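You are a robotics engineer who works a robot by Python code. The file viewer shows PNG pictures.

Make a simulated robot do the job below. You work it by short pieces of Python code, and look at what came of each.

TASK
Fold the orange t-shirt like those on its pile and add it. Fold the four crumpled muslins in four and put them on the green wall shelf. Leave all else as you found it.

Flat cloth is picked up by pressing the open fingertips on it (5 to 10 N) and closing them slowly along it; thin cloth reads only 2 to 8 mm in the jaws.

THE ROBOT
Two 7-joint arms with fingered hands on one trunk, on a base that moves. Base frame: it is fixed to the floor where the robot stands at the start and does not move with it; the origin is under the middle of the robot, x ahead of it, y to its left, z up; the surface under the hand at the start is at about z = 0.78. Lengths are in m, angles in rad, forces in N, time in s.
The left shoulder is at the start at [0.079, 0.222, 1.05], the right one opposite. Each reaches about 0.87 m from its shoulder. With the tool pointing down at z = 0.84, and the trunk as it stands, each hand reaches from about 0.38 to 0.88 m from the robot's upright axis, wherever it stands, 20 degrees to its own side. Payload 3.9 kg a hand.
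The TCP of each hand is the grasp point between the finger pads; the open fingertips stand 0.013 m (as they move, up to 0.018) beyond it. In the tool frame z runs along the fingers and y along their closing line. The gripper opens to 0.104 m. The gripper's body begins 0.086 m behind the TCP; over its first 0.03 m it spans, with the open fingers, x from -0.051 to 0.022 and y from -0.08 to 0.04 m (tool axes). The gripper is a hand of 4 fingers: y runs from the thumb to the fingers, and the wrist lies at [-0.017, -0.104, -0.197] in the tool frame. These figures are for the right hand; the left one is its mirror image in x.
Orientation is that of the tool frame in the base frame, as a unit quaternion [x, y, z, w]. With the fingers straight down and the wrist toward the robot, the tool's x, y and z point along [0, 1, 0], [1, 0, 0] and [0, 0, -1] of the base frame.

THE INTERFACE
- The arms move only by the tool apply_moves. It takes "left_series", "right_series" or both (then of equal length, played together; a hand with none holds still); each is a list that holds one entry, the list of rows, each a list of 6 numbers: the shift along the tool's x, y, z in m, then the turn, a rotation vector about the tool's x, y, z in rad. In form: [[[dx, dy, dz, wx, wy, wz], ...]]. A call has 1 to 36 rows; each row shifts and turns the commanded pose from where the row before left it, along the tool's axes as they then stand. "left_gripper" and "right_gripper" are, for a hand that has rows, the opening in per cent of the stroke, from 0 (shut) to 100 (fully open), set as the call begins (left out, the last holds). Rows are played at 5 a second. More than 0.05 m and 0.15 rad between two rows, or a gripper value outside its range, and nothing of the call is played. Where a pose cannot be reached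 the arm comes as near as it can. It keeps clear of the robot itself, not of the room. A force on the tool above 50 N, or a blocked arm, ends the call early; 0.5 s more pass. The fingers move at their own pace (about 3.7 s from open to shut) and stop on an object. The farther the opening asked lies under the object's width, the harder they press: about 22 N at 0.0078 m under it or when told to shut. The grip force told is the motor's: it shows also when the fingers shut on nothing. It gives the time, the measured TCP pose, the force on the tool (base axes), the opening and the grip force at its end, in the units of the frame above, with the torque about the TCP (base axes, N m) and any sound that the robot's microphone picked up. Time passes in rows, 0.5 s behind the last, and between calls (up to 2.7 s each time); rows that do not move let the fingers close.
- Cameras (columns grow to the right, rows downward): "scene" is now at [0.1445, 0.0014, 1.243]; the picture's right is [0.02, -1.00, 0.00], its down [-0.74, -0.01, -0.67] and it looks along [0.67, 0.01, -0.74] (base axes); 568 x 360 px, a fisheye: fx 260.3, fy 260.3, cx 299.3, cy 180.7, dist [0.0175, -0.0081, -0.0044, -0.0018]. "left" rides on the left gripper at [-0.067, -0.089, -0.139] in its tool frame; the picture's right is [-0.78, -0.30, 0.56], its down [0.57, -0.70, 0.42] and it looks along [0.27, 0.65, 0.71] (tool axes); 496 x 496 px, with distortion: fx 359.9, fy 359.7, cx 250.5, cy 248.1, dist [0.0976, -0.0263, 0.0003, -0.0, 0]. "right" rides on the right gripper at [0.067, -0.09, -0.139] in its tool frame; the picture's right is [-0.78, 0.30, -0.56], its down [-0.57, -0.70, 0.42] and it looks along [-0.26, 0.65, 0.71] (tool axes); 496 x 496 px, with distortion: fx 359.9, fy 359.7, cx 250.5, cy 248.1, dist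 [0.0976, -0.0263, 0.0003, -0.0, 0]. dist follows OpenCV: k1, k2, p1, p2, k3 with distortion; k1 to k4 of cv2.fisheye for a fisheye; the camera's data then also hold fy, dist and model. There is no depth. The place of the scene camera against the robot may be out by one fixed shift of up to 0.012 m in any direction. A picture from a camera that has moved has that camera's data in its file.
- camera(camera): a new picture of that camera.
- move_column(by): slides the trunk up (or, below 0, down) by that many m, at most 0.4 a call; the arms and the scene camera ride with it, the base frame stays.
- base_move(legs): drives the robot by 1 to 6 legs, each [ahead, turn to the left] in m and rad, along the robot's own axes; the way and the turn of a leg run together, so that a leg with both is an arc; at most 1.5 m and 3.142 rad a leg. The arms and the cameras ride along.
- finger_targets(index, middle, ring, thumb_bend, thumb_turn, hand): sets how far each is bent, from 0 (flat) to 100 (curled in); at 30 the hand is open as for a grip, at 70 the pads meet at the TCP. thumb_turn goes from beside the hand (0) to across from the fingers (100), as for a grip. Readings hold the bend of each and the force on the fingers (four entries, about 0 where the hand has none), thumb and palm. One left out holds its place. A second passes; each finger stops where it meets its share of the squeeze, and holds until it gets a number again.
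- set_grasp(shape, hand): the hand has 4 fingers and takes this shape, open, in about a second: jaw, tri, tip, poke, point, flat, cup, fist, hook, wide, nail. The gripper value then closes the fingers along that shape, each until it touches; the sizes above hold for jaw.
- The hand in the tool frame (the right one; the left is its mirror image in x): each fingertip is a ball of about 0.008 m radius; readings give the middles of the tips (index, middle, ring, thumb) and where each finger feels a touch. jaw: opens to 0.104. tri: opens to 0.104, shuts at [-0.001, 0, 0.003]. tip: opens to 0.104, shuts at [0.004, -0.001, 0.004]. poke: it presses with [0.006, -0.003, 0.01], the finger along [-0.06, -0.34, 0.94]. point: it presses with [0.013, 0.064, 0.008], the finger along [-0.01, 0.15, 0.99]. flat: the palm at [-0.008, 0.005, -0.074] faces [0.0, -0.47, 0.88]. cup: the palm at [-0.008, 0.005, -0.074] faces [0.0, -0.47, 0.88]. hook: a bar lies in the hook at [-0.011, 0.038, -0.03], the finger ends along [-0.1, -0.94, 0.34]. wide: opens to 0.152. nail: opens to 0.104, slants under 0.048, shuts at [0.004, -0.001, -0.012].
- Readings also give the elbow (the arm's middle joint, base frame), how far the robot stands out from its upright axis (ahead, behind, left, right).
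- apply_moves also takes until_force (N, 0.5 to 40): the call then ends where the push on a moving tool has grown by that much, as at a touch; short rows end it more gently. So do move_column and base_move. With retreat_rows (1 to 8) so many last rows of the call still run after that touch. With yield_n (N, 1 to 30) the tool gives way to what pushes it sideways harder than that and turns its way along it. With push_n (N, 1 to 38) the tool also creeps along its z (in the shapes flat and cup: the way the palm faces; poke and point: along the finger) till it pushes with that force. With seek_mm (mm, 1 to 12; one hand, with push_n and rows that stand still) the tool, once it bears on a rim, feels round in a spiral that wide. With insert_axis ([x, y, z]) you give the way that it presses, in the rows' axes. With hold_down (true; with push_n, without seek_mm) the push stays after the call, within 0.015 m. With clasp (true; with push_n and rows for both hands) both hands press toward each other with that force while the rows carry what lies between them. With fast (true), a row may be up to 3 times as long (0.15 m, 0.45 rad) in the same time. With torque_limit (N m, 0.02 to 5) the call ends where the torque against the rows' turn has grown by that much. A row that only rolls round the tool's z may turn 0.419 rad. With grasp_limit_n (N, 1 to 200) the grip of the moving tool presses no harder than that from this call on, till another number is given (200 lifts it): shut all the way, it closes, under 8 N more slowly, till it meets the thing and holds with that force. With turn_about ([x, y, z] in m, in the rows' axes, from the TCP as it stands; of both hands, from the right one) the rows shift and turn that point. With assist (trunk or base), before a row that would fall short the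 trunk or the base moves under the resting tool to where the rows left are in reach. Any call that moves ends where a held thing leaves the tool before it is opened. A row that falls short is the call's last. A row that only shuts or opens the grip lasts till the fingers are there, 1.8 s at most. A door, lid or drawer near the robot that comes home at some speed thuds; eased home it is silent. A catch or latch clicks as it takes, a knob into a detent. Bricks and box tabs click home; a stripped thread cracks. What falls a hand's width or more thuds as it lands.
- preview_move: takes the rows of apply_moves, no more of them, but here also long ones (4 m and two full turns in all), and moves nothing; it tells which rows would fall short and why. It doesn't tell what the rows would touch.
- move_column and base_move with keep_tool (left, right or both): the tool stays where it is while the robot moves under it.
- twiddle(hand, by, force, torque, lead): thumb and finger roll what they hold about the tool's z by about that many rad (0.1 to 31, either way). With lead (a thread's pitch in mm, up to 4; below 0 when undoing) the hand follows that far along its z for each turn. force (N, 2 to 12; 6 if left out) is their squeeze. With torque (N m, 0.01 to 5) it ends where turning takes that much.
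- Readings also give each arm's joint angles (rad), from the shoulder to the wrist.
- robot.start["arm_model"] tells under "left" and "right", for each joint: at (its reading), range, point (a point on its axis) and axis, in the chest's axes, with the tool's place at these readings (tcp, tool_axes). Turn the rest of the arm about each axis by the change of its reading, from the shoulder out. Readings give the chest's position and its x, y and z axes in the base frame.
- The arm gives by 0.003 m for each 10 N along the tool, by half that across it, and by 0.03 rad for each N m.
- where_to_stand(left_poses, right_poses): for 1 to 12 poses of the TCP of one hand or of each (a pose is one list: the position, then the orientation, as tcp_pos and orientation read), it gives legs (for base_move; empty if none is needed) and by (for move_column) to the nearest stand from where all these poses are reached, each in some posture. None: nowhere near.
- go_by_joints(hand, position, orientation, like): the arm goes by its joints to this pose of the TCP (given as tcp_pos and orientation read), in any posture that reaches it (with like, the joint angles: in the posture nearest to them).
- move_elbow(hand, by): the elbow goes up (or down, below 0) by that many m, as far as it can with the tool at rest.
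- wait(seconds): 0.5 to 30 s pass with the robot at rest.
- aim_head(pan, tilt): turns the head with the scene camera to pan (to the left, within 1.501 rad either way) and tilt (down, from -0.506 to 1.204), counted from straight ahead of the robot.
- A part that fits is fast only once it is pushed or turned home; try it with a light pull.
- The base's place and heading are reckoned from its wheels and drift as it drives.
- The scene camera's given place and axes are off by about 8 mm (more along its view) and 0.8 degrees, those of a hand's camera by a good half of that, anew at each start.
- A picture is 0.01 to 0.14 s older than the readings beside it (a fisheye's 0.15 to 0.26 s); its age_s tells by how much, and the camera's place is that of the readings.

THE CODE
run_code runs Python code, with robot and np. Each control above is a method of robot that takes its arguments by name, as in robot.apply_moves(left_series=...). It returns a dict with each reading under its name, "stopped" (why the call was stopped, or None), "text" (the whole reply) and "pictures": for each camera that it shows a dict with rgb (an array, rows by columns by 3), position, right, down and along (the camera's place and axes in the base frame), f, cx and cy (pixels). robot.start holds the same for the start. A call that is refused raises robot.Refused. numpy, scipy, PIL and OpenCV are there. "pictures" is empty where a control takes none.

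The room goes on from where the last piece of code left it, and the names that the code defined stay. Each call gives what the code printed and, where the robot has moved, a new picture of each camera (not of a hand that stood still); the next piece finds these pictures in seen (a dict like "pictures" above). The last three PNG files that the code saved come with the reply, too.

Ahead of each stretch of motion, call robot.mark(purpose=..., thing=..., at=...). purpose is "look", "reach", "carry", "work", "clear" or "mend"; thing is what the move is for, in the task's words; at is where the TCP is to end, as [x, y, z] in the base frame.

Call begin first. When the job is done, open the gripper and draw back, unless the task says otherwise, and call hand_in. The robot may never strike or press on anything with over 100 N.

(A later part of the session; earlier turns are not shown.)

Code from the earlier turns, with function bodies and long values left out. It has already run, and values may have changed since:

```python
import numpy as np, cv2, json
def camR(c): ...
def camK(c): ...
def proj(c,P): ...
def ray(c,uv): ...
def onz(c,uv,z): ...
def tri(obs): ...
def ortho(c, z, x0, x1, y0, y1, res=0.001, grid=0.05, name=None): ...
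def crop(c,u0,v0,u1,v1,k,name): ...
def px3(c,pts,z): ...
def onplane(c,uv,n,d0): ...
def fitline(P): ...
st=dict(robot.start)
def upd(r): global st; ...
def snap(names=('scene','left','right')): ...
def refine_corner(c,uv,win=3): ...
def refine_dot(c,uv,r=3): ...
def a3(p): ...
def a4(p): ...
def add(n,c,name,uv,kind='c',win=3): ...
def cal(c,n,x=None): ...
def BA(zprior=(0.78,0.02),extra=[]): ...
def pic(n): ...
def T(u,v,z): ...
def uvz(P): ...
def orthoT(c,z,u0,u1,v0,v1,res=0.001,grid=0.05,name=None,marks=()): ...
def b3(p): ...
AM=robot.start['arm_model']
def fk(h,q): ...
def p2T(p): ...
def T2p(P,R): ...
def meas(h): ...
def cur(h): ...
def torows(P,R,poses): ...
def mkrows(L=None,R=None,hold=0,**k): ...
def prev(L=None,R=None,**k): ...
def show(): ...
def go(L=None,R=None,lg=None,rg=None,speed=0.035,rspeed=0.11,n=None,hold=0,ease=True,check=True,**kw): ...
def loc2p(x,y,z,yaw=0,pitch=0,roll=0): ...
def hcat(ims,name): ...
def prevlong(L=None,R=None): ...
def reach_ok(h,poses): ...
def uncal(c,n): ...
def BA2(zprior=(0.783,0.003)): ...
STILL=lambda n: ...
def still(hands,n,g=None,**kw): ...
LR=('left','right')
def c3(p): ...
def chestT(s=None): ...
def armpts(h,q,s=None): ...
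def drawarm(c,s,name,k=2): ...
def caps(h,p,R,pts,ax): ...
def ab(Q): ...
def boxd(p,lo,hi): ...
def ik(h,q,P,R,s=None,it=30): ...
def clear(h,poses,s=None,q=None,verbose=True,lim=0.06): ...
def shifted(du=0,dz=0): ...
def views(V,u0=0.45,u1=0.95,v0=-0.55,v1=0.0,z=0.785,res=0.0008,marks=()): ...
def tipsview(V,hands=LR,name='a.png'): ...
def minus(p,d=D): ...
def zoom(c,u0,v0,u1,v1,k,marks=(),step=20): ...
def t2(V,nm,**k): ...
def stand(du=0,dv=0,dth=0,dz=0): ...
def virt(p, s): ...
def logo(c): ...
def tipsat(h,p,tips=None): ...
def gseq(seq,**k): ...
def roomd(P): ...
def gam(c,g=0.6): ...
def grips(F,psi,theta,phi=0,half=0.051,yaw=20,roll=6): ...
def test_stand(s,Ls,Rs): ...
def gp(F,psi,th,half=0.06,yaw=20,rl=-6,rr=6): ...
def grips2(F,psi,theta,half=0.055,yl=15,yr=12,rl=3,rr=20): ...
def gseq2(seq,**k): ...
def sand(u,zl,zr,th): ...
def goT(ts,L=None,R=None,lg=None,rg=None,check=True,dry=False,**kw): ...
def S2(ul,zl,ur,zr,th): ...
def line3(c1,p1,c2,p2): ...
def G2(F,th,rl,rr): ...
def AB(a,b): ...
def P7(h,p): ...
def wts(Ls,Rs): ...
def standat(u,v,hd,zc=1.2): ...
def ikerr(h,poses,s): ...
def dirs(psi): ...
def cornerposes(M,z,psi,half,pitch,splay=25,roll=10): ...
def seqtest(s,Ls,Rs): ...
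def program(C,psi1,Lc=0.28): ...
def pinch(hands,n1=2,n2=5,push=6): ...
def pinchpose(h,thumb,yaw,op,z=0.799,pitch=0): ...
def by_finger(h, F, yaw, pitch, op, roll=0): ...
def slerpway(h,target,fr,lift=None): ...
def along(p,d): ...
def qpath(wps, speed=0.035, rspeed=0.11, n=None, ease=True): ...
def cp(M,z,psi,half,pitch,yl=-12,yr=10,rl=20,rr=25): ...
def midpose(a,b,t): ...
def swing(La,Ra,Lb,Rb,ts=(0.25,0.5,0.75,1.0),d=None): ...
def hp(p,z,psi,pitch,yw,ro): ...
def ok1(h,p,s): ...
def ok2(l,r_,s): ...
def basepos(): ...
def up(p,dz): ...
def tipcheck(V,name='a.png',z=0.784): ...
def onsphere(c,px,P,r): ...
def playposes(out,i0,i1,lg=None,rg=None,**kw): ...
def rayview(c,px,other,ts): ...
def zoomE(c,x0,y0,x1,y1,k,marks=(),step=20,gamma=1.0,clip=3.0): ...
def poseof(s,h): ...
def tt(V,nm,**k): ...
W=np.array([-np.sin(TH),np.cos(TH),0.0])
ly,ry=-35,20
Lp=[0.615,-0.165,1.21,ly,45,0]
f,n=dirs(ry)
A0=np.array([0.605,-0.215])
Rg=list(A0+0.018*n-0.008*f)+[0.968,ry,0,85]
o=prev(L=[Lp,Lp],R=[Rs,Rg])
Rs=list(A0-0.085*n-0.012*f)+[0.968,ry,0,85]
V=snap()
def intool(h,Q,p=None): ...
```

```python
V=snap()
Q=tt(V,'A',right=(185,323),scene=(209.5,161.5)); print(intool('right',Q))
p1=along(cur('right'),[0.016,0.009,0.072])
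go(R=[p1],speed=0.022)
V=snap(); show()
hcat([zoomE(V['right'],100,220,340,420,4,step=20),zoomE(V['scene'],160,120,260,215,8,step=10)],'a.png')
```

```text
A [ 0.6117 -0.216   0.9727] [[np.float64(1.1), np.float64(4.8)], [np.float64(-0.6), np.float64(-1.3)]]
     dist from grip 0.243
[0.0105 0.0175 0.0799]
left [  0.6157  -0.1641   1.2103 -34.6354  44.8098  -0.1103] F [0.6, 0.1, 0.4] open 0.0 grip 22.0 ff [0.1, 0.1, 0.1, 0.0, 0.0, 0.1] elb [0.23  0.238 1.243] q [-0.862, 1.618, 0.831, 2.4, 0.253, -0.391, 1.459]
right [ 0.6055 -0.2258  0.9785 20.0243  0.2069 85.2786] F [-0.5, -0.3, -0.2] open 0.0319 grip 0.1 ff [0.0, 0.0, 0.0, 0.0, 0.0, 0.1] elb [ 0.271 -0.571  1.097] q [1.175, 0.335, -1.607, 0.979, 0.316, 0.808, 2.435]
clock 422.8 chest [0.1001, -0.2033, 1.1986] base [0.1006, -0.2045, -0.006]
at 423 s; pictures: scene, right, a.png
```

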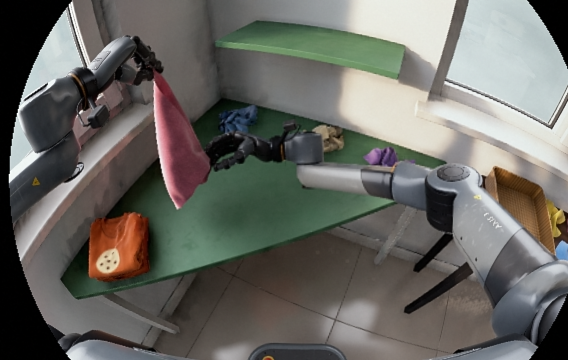

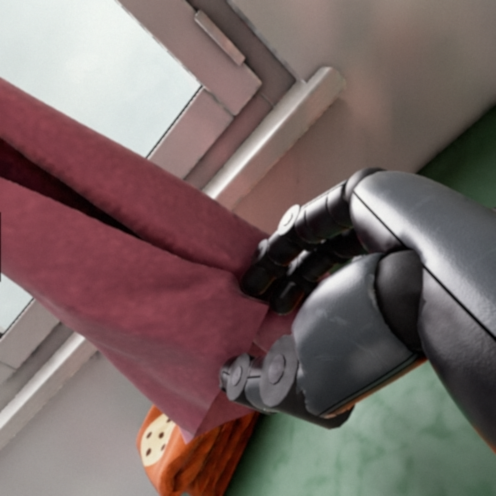

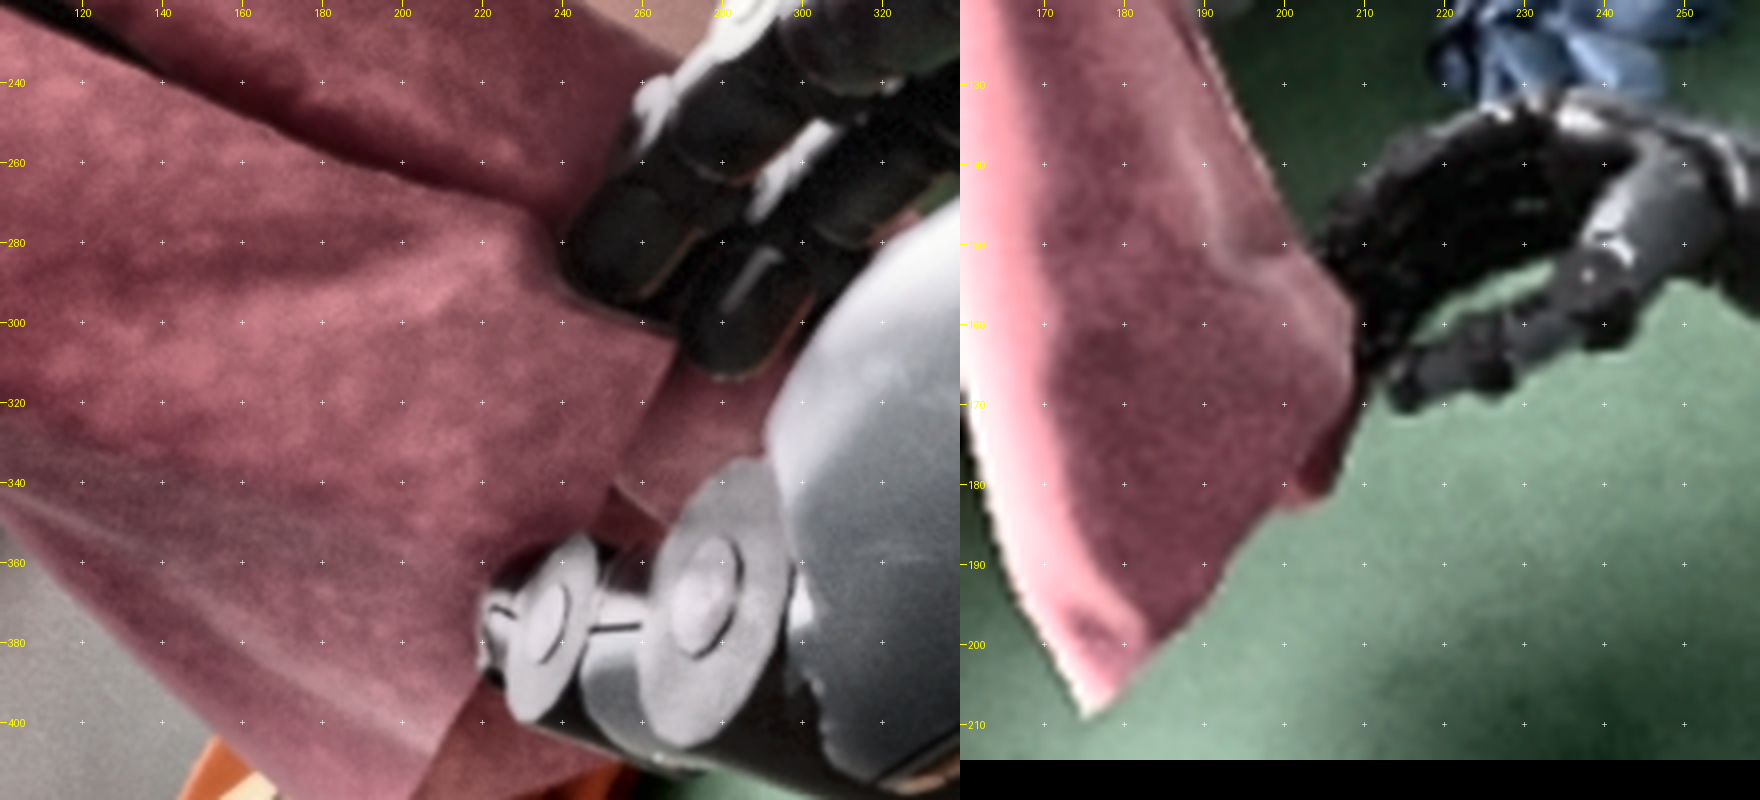

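```python
V=snap()
for nm,r_,s_ in(('A',(268,304),(209,160)),('kink',(232,273),(202.5,151.5))):
    Q=tt(V,nm,right=r_,scene=s_); print('      tool',intool('right',Q))
for i,tp in enumerate(tipsat('right',cur('right'))): print(np.round(tp,3),np.round(proj(V['scene'],T(*tp)),1),np.round(proj(V['right'],T(*tp)),1))
d=ray(V['right'],[(268,304)])[0]; d/=np.linalg.norm(d)
for t in np.arange(0.16,0.21,0.005): 
    Q=uvz(V['right']['position']+d*t); print(intool('right',Q),np.round(proj(V['scene'],T(*Q)),1),np.linalg.norm(Q-cur('left')[:3]).round(3))
hcat([zoomE(V['right'],200,240,320,360,7,step=20,clip=6),zoomE(V['scene'],190,130,240,185,14,step=10)],'a.png')
```

```text
A [ 0.6198 -0.2151  0.9706] [[np.float64(1.9), np.float64(6.2)], [np.float64(-0.6), np.float64(-1.4)]]
     dist from grip 0.245
      tool [-0.0076  0.0171  0.0058]
kink [ 0.6242 -0.2067  0.9962] [[np.float64(1.1), np.float64(4.3)], [np.float64(-0.3), np.float64(-1.0)]]
     dist from grip 0.218
      tool [0.0185 0.0242 0.0101]
[ 0.626 -0.213  0.987] [205.8 152.1] [253.3 283.6]
[ 0.626 -0.215  0.967] [208.3 157.9] [279.5 303.7]
[ 0.63  -0.218  0.947] [211.4 162.5] [310.3 319.1]
[ 0.581 -0.232  0.978] [216.7 165.8] [238.3 373.9]
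[ 0.0115 -0.0037 -0.0268] [221.7 150.6] 0.235
[ 0.0096 -0.001  -0.0231] [220.1 151.4] 0.235
[ 0.0077  0.0017 -0.0193] [218.4 152.2] 0.236
[ 0.0058  0.0044 -0.0156] [216.7 153. ] 0.237
[ 0.0038  0.0071 -0.0118] [215.1 153.8] 0.238
[ 0.0019  0.0098 -0.0081] [213.5 154.6] 0.238
[-0.      0.0125 -0.0044] [211.9 155.3] 0.239
[-0.0019  0.0152 -0.0006] [210.3 156.1] 0.241
[-0.0039  0.0179  0.0031] [208.7 156.8] 0.242
[-0.0058  0.0206  0.0069] [207.2 157.6] 0.243
at 425 s; pictures: a.png
```

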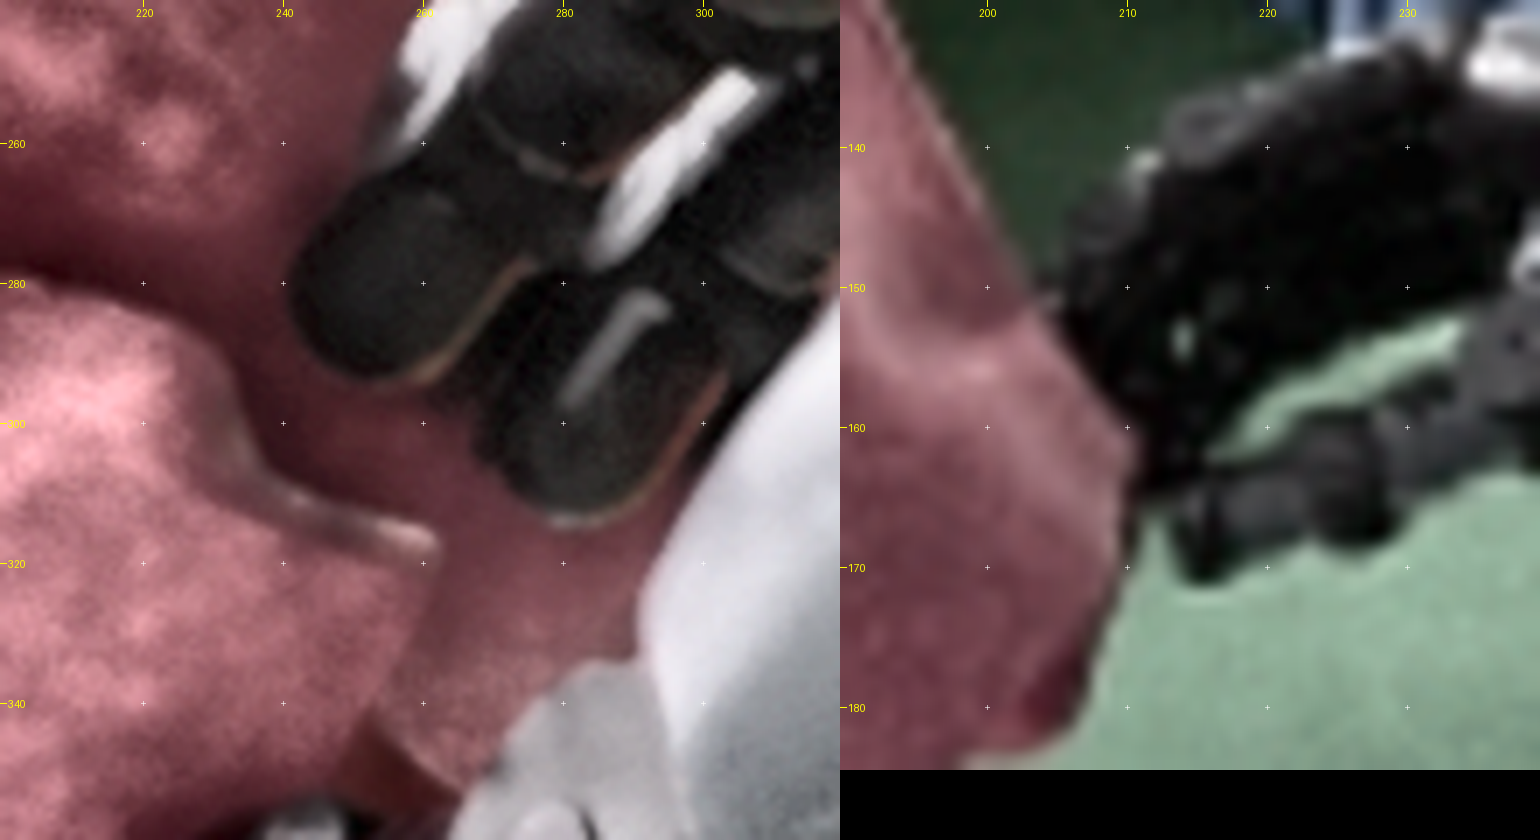

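```python
Q=tt(V,'A',right=(263,316),scene=(210.5,161.5)); print(intool('right',Q))
p1=along(cur('right'),[0.003,0.003,0.021])
go(R=[p1],n=3)
V0=snap(('right',))
still(['right'],1,g=0)
V=snap(); show()
hcat([zoomE(V0['right'],150,220,340,420,4,step=20),zoomE(V['right'],150,220,340,420,4,step=20)],'a.png')
```

```text
A [ 0.6121 -0.2182  0.9714] [[np.float64(1.8), np.float64(5.9)], [np.float64(-0.6), np.float64(-1.2)]]
     dist from grip 0.245
[-0.0067  0.0088  0.0055]
left [  0.6158  -0.1646   1.21   -34.7218  44.7915   0.0993] F [0.5, 0.4, 0.3] open 0.0 grip 21.9 ff [0.0, 0.0, 0.0, 0.1, 0.0, 0.1] elb [0.23  0.238 1.243] q [-0.862, 1.618, 0.831, 2.4, 0.251, -0.391, 1.459]
right [ 0.6015 -0.206   0.979  20.2068  0.2331 85.205 ] F [-0.9, -0.2, -0.7] open 0.0 grip 21.8 ff [0.0, 0.1, 0.1, 0.0, 0.0, 0.1] elb [ 0.272 -0.565  1.095] q [1.171, 0.312, -1.599, 1.002, 0.314, 0.766, 2.428]
clock 428.0 chest [0.1002, -0.2038, 1.1986] base [0.1007, -0.2045, -0.007]
at 428 s; pictures: scene, right, a.png
```

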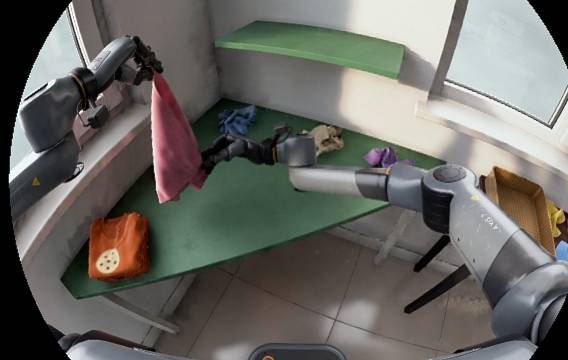

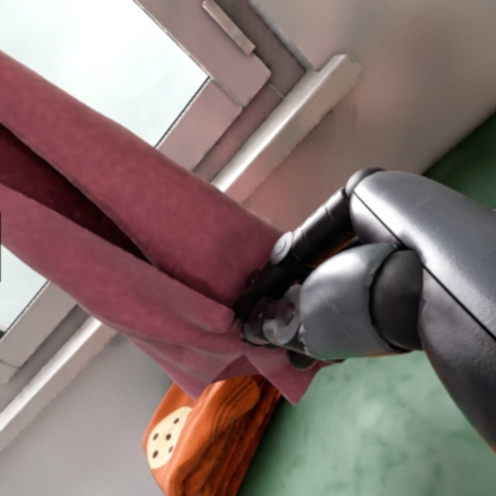

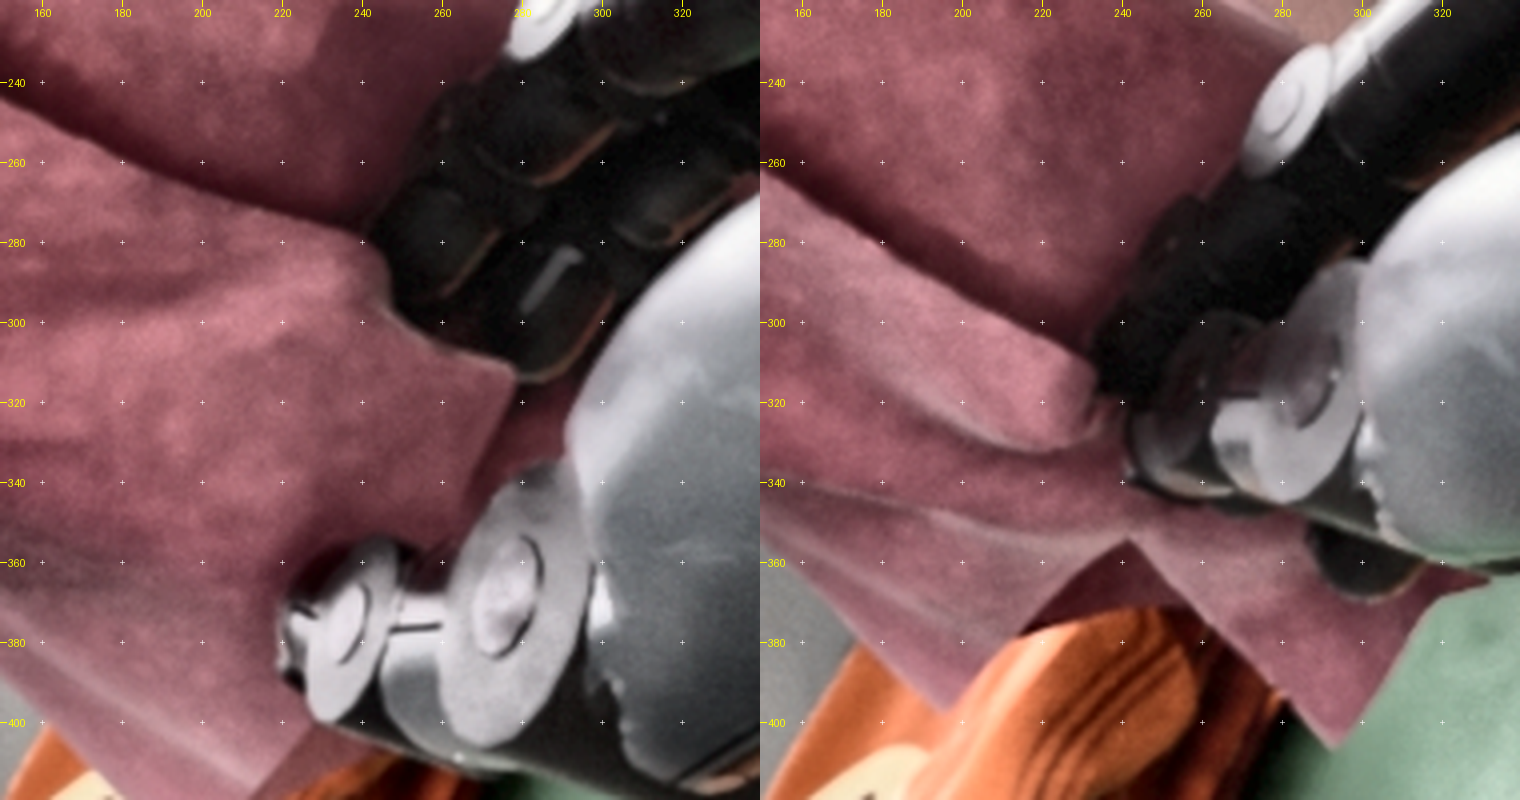

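```python
KEY=[(0.0,1.09,35),(0.025,1.05,35),(0.13,0.955,38),(0.215,0.885,40),(0.15,0.90,40),(0.07,0.87,42),(0.02,0.828,45),(0.0,0.803,45)]
def fold1(h,u,v0,psi,yw,ro,dp=0,key=KEY):
    f,n=dirs(psi); return [hp(np.array([u,v0])+f*d,z,psi,p+dp,yw,ro) for d,z,p in key]
def margin(h,poses,s=None,q=None):
    s=s or st; q=np.array(s[h+'_joint angles'] if q is None else q); rg=np.array(AM[h]['range']); worst=0; mm=9; mc=9
    for p in poses:
        q,e=ik(h,q,*p2T(p),s,it=60); worst=max(worst,e); mm=min(mm,np.min(np.minimum(q-rg[:,0],rg[:,1]-q)))
        for P_,r_,nm in caps(h,*armpts(h,q,s)):
            for k,d in roomd(P_).items():
                if k=='table' and nm in('finger','thumb'): d+=0.02
                mc=min(mc,d-r_)
    return round(worst,3),round(mm,2),round(mc,3)
def ptest(h,poses,s=None):
    out=[]
    for p in poses:
        t=robot.preview_move(**{h+'_series':[torows(*meas(h),[virt(p,s) if s else p])]})['text']
        out.append('ok' if 'every row' in t else t[t.find('(')+7:t.find('(')+60])
    return out
for v0 in(-0.28,-0.34):
  for ro in(40,55,70,85):
    for yw in(0,15):
        ps=fold1('right',0.44,v0,-88,yw,ro); print('R',v0,ro,yw,margin('right',ps),np.round(ps[-1][3:]))
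for v0 in(-0.28,-0.34):
  for ro in(-20,0,20,35):
        ps=fold1('left',0.675,v0,-88,0,ro); print('L',v0,ro,margin('left',ps),np.round(ps[-1][3:]))
```

```text
R -0.28 40 0 (np.float64(0.001), np.float64(0.01), np.float64(0.041)) [-88.  45.  40.]
R -0.28 40 15 (np.float64(0.0), np.float64(0.01), np.float64(0.047)) [-69.  53.  25.]
R -0.28 55 0 (np.float64(0.0), np.float64(0.02), np.float64(0.046)) [-88.  45.  55.]
R -0.28 55 15 (np.float64(0.0), np.float64(0.02), np.float64(0.052)) [-72.  56.  43.]
R -0.28 70 0 (np.float64(0.0), np.float64(0.15), np.float64(0.051)) [-88.  45.  70.]
R -0.28 70 15 (np.float64(0.0), np.float64(0.27), np.float64(0.054)) [-78.  59.  62.]
R -0.28 85 0 (np.float64(0.075), np.float64(0.01), np.float64(0.055)) [-88.  45.  85.]
R -0.28 85 15 (np.float64(0.002), np.float64(0.01), np.float64(0.054)) [-85.  60.  83.]
R -0.34 40 0 (np.float64(0.0), np.float64(0.01), np.float64(0.041)) [-88.  45.  40.]
R -0.34 40 15 (np.float64(0.0), np.float64(0.03), np.float64(0.047)) [-69.  53.  25.]
R -0.34 55 0 (np.float64(0.0), np.float64(0.01), np.float64(0.046)) [-88.  45.  55.]
R -0.34 55 15 (np.float64(0.0), np.float64(0.01), np.float64(0.052)) [-72.  56.  43.]
R -0.34 70 0 (np.float64(0.0), np.float64(0.12), np.float64(0.051)) [-88.  45.  70.]
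R -0.34 70 15 (np.float64(0.0), np.float64(0.21), np.float64(0.054)) [-78.  59.  62.]
R -0.34 85 0 (np.float64(0.119), np.float64(0.01), np.float64(0.058)) [-88.  45.  85.]
R -0.34 85 15 (np.float64(0.065), np.float64(0.01), np.float64(0.054)) [-85.  60.  83.]
L -0.28 -20 (np.float64(0.253), np.float64(0.01), np.float64(0.161)) [-88.  45. -20.]
L -0.28 0 (np.float64(0.0), np.float64(0.67), np.float64(0.012)) [-88.  45.   0.]
L -0.28 20 (np.float64(0.0), np.float64(0.73), np.float64(0.008)) [-88.  45.  20.]
L -0.28 35 (np.float64(0.0), np.float64(0.63), np.float64(-0.01)) [-88.  45.  35.]
L -0.34 -20 (np.float64(0.288), np.float64(0.01), np.float64(0.161)) [-88.  45. -20.]
L -0.34 0 (np.float64(0.0), np.float64(0.24), np.float64(0.013)) [-88.  45.   0.]
L -0.34 20 (np.float64(0.0), np.float64(0.72), np.float64(0.008)) [-88.  45.  20.]
L -0.34 35 (np.float64(0.0), np.float64(0.41), np.float64(-0.011)) [-88.  45.  35.]
at 428 s; pictures: none, as the robot has not moved
```

```python
def pv(L=None,R=None,short=True):
    a={}
    if L is not None: a['left_series']=[torows(*meas('left'),L)]
    if R is not None: a['right_series']=[torows(*meas('right'),R)]
    t=[l for l in robot.preview_move(**a)['text'].split('\n') if 'fingertips' not in l]
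    return [x[:170] for x in t] if short else t
for v0 in(-0.28,-0.34):
  for ro,yw in((70,15),(60,25),(45,30),(60,35),(80,20)):
    Ls=fold1('left',0.672,v0,-88,0,0); Rs=fold1('right',0.44,v0,-88,yw,ro)
    sl,sr=swing(cur('left'),cur('right'),Ls[0],Rs[0],d=0.215)
    print(v0,ro,yw,pv(sl+Ls[1:],sr+Rs[1:]))
```

```text
-0.28 70 15 ['every row is in reach']
-0.28 60 25 ['every row is in reach']
-0.28 45 30 ['every row is in reach']
-0.28 60 35 ['every row is in reach']
-0.28 80 20 ['every row is in reach']
-0.34 70 15 ['every row is in reach']
-0.34 60 25 ['every row is in reach']
-0.34 45 30 ['every row is in reach']
-0.34 60 35 ['every row is in reach']
-0.34 80 20 ['every row is in reach']
at 430 s; pictures: scene
```

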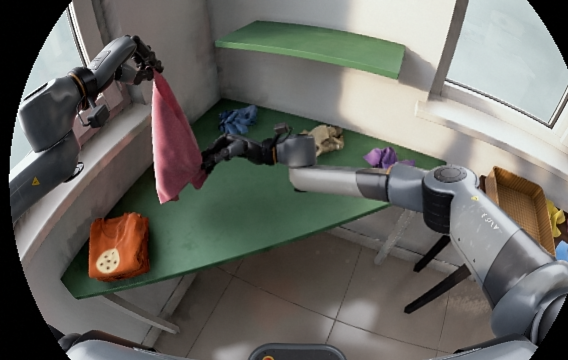

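```python
v0=-0.29; psi=-88
Lh=hp([0.664,v0+0.004],1.095,psi,35,0,0); Rh=hp([0.436,v0-0.004],1.095,psi,35,15,55)
sl,sr=swing(cur('left'),cur('right'),Lh,Rh,d=0.212)
print(np.round(sl,2),np.round(sr,2))
o=prev(L=sl,R=sr,rspeed=0.1); clear('left',o['left']); clear('right',o['right'])
robot.mark(purpose='work',thing='pink muslin',at=list(T(*Rh[:3])))
go(L=sl,R=sr,rspeed=0.1)
V=snap(); show()
hcat([zoomE(V[h],0,0,496,496,1.6,step=40) for h in LR],'b.png')
```

```text
[[  0.63  -0.19   1.19 -48.82  42.4    1.25]
 [  0.66  -0.22   1.17 -62.33  39.88   1.56]
 [  0.66  -0.25   1.13 -75.35  37.37   1.11]
 [  0.66  -0.29   1.1  -88.    35.    -0.  ]] [[  0.56  -0.23   1.    -4.78   4.72  69.22]
 [  0.5   -0.25   1.02 -28.18  15.38  56.31]
 [  0.46  -0.27   1.06 -50.65  30.15  48.09]
 [  0.44  -0.29   1.1  -75.5   46.69  46.76]]
24 rows: ['every row is in reach']
left ikerr 0.000 {}
right ikerr 0.000 {}
left [  0.6638  -0.2855   1.095  -88.1716  34.8876   0.0754] F [0.7, 0.0, 0.3] open 0.0 grip 22.4 ff [0.0, 0.1, 0.1, 0.0, 0.1, 0.0] elb [0.406 0.133 1.21 ] q [1.03, 1.377, -1.178, 1.531, -0.194, 0.78, 1.58]
right [  0.4358  -0.2935   1.0953 -75.3504  46.8121  46.522 ] F [0.6, -0.3, -0.5] open 0.0 grip 21.6 ff [0.0, 0.1, 0.0, 0.0, 0.0, 0.1] elb [ 0.163 -0.472  0.951] q [0.525, -0.007, -1.328, 1.888, -1.265, -1.946, 1.676]
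clock 435.3 chest [0.1003, -0.2033, 1.1994] base [0.1006, -0.2045, -0.006]
at 436 s; pictures: scene, right, left, b.png
```

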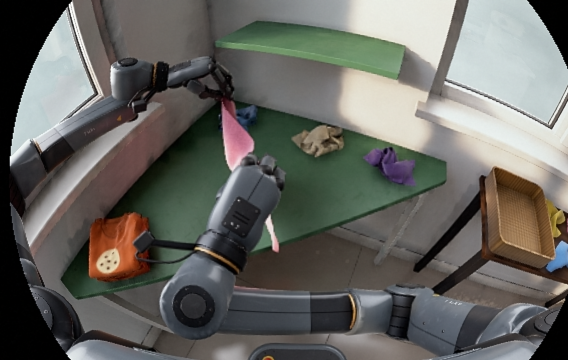

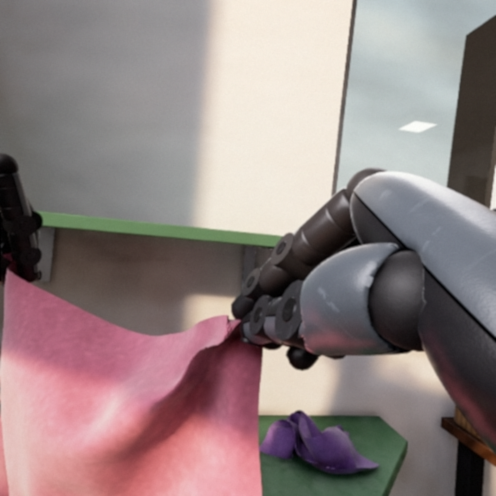

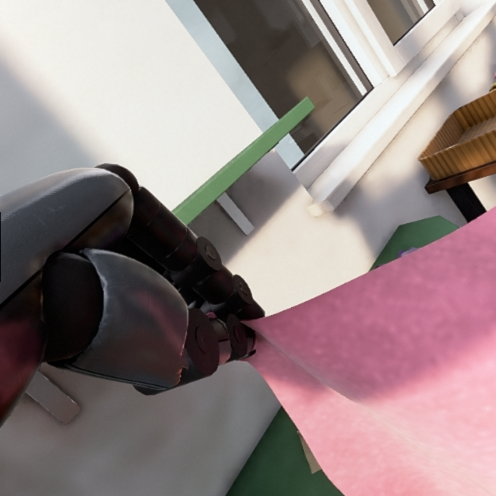

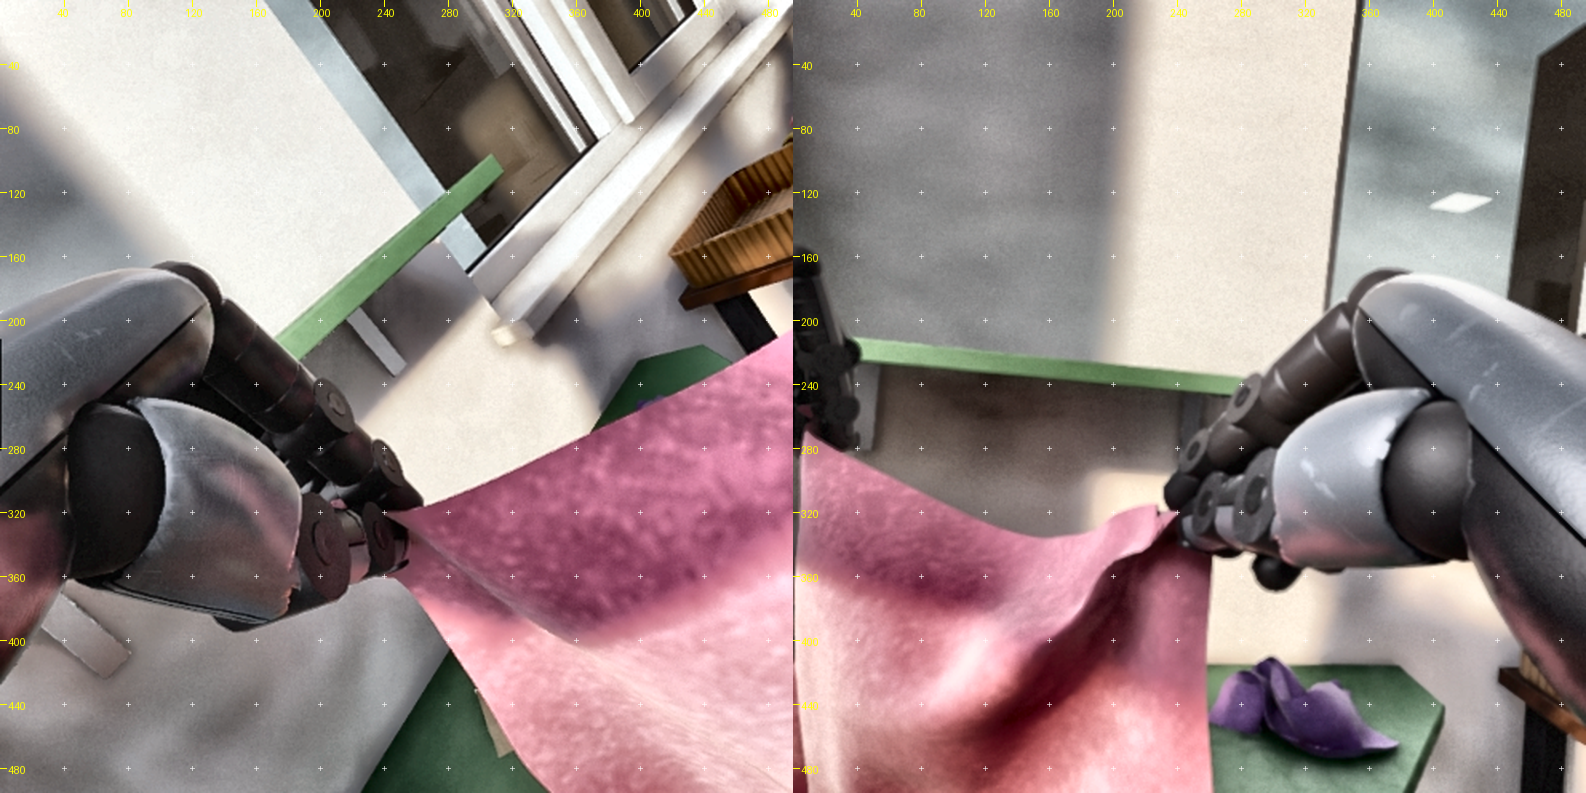

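```python
V=snap()
def curve3(ca,pa,cb,pb,zr=(0.1,0.5)):
    pb=np.array(pb,float); out=[]
    s=np.r_[0,np.cumsum(np.linalg.norm(np.diff(pb,axis=0),axis=1))]; ss=np.linspace(0,s[-1],600)
    B=np.stack([np.interp(ss,s,pb[:,0]),np.interp(ss,s,pb[:,1])],1)
    for p in pa:
        d=ray(ca,[p])[0]; d/=np.linalg.norm(d); ts=np.linspace(*zr,800); Q=ca['position']+d*ts[:,None]
        D=np.linalg.norm(proj(cb,Q)[:,None]-B[None],axis=2).min(1); i=D.argmin(); out.append((uvz(Q[i]),D[i]))
    return out
hcat([zoomE(V['left'],200,180,496,400,3,step=20),zoomE(V['right'],0,240,280,460,3,step=20)],'a.png')
zoomE(V['scene'],190,70,330,270,4.5,step=10).save('b.png')
pr=[(240,320),(228,315),(200,322),(160,336),(120,330),(80,312),(40,290),(7,268)]
Q=onplane(V['right'],pr,T(*cur('right')[:3]),W) if False else None
for p in pr:
    d=ray(V['right'],[p])[0]; o_=uvz(V['right']['position']); dd=uvz(d); t=(-0.293-o_[1])/dd[1]; print(p,np.round(o_+t*dd,3))
for q,e in curve3(V['left'],[(260,316),(300,303),(360,277),(420,243),(494,208)],V['right'],pr): print(np.round(q,3),round(e,1))
```

```text
(240, 320) [ 0.445 -0.293  1.098]
(228, 315) [ 0.453 -0.293  1.099]
(200, 322) [ 0.472 -0.293  1.091]
(160, 336) [ 0.503 -0.293  1.077]
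(120, 330) [ 0.541 -0.293  1.073]
(80, 312) [ 0.588 -0.293  1.076]
(40, 290) [ 0.647 -0.293  1.084]
(7, 268) [ 0.707 -0.293  1.095]
[ 0.755 -0.532  0.989] 0.1
[ 0.674 -0.434  1.021] 0.1
[ 0.597 -0.255  1.102] 0.1
[ 0.576 -0.24   1.109] 0.1
[ 0.559 -0.234  1.11 ] 0.0
at 436 s; pictures: a.png, b.png
```

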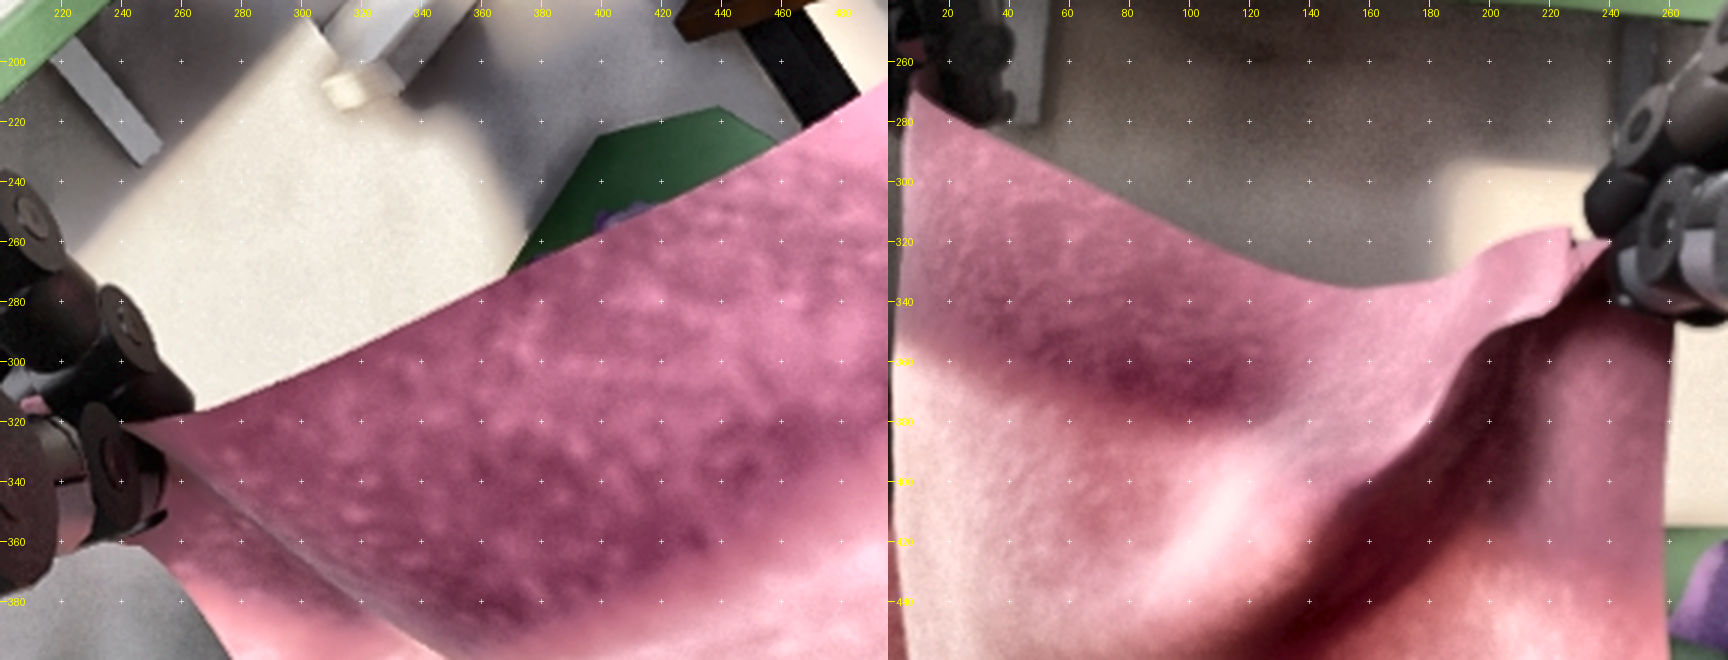

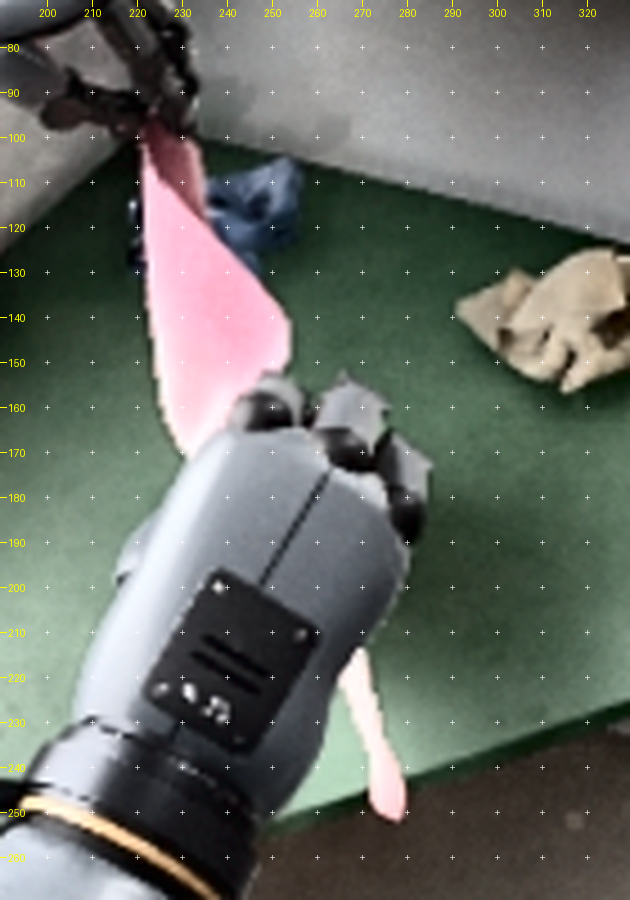

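```python
print(np.round(uvz(onz(V['scene'],[(276,251)],0.815)),3))
def edge_u(v): return np.interp(v,[-0.8,-0.5,-0.22,0,0.3],[0.474,0.462,0.451,0.443,0.432])
f,n=dirs(psi)
R0p=np.array([0.438,v0-0.004]); L0p=R0p+0.240*n
KL=[(0.025,1.05,35,15,55),(0.13,0.955,38,20,52),(0.225,0.885,40,25,50)]
Ls=[hp(L0p+f*d,z,psi,p,0,0) for d,z,p,yw,ro in KL]; Rs=[hp(R0p+f*d,z,psi,p,yw,ro) for d,z,p,yw,ro in KL]
o=prev(L=Ls,R=Rs,speed=0.022); clear('left',o['left']); clear('right',o['right'])
go(L=Ls,R=Rs,speed=0.022)
V=snap(); show()
orthoT(V['scene'],0.783,0.35,0.85,-0.62,-0.12,0.0007,0.05,'a.png',())
```

```text
[[ 0.419 -0.312  0.815]]
17 rows: ['every row is in reach']
left ikerr 0.000 {}
right ikerr 0.000 {}
left [  0.6845  -0.5099   0.885  -87.8346  39.7835  -0.2773] F [0.7, 0.1, 0.4] open 0.0 grip 21.7 ff [0.0, 0.0, 0.1, 0.0, 0.0, 0.0] elb [ 0.433 -0.098  1.069] q [1.012, 0.405, -1.272, 0.632, -0.077, 0.742, 1.157]
right [  0.4465  -0.5193   0.8857 -59.0415  56.1445  28.037 ] F [0.4, -0.3, -0.2] open 0.0 grip 21.9 ff [0.1, 0.0, 0.0, 0.0, 0.1, 0.0] elb [ 0.007 -0.633  0.965] q [0.164, 0.695, -1.14, 1.817, -1.285, -1.438, 2.175]
clock 440.0 chest [0.1001, -0.2035, 1.1989] base [0.1006, -0.2045, -0.006]
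at 440 s; pictures: scene, right, left, a.png
```

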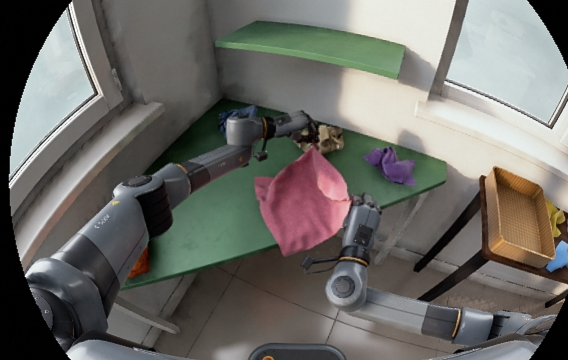

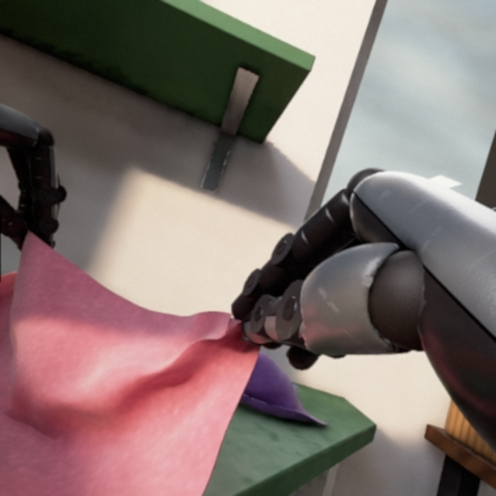

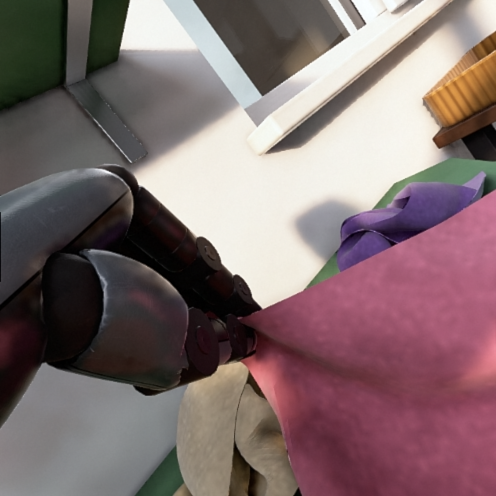

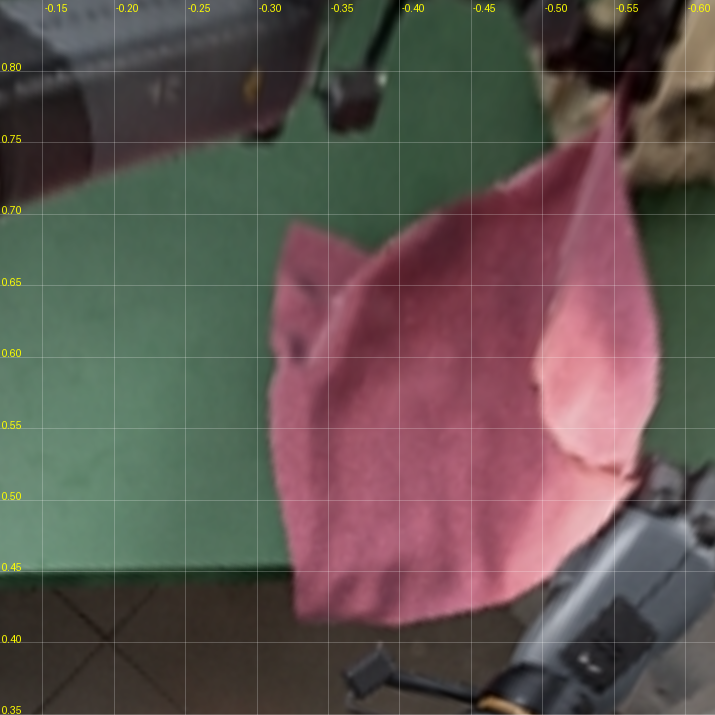

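```python
V=snap()
zoomE(V['scene'],240,130,380,270,7,step=10).save('a.png')
hcat([zoomE(V['left'],200,180,496,496,2.8,step=20),zoomE(V['right'],0,200,280,496,3,step=20)],'b.png')
pr=[(240,320),(228,313),(200,313),(170,315),(140,305),(100,285),(60,258),(27,232)]
ps=[(350,199),(347,198),(348,190),(345,180),(338,170),(328,160),(320,152),(315,148)]
Qs=[]
for q,e in curve3(V['right'],pr,V['scene'],ps,zr=(0.12,0.45)): print(np.round(q,3),round(e,1)); Qs.append(q)
print(np.linalg.norm(np.diff(Qs,axis=0),axis=1).sum())
```

```text
[ 0.454 -0.516  0.886] 0.7
[ 0.459 -0.511  0.888] 0.1
[ 0.491 -0.528  0.88 ] 0.0
[ 0.526 -0.539  0.869] 0.0
[ 0.558 -0.539  0.867] 0.0
[ 0.598 -0.53   0.869] 0.0
[ 0.638 -0.514  0.878] 0.0
[ 0.652 -0.491  0.889] 3.8
0.22914093234427374
at 440 s; pictures: a.png, b.png
```

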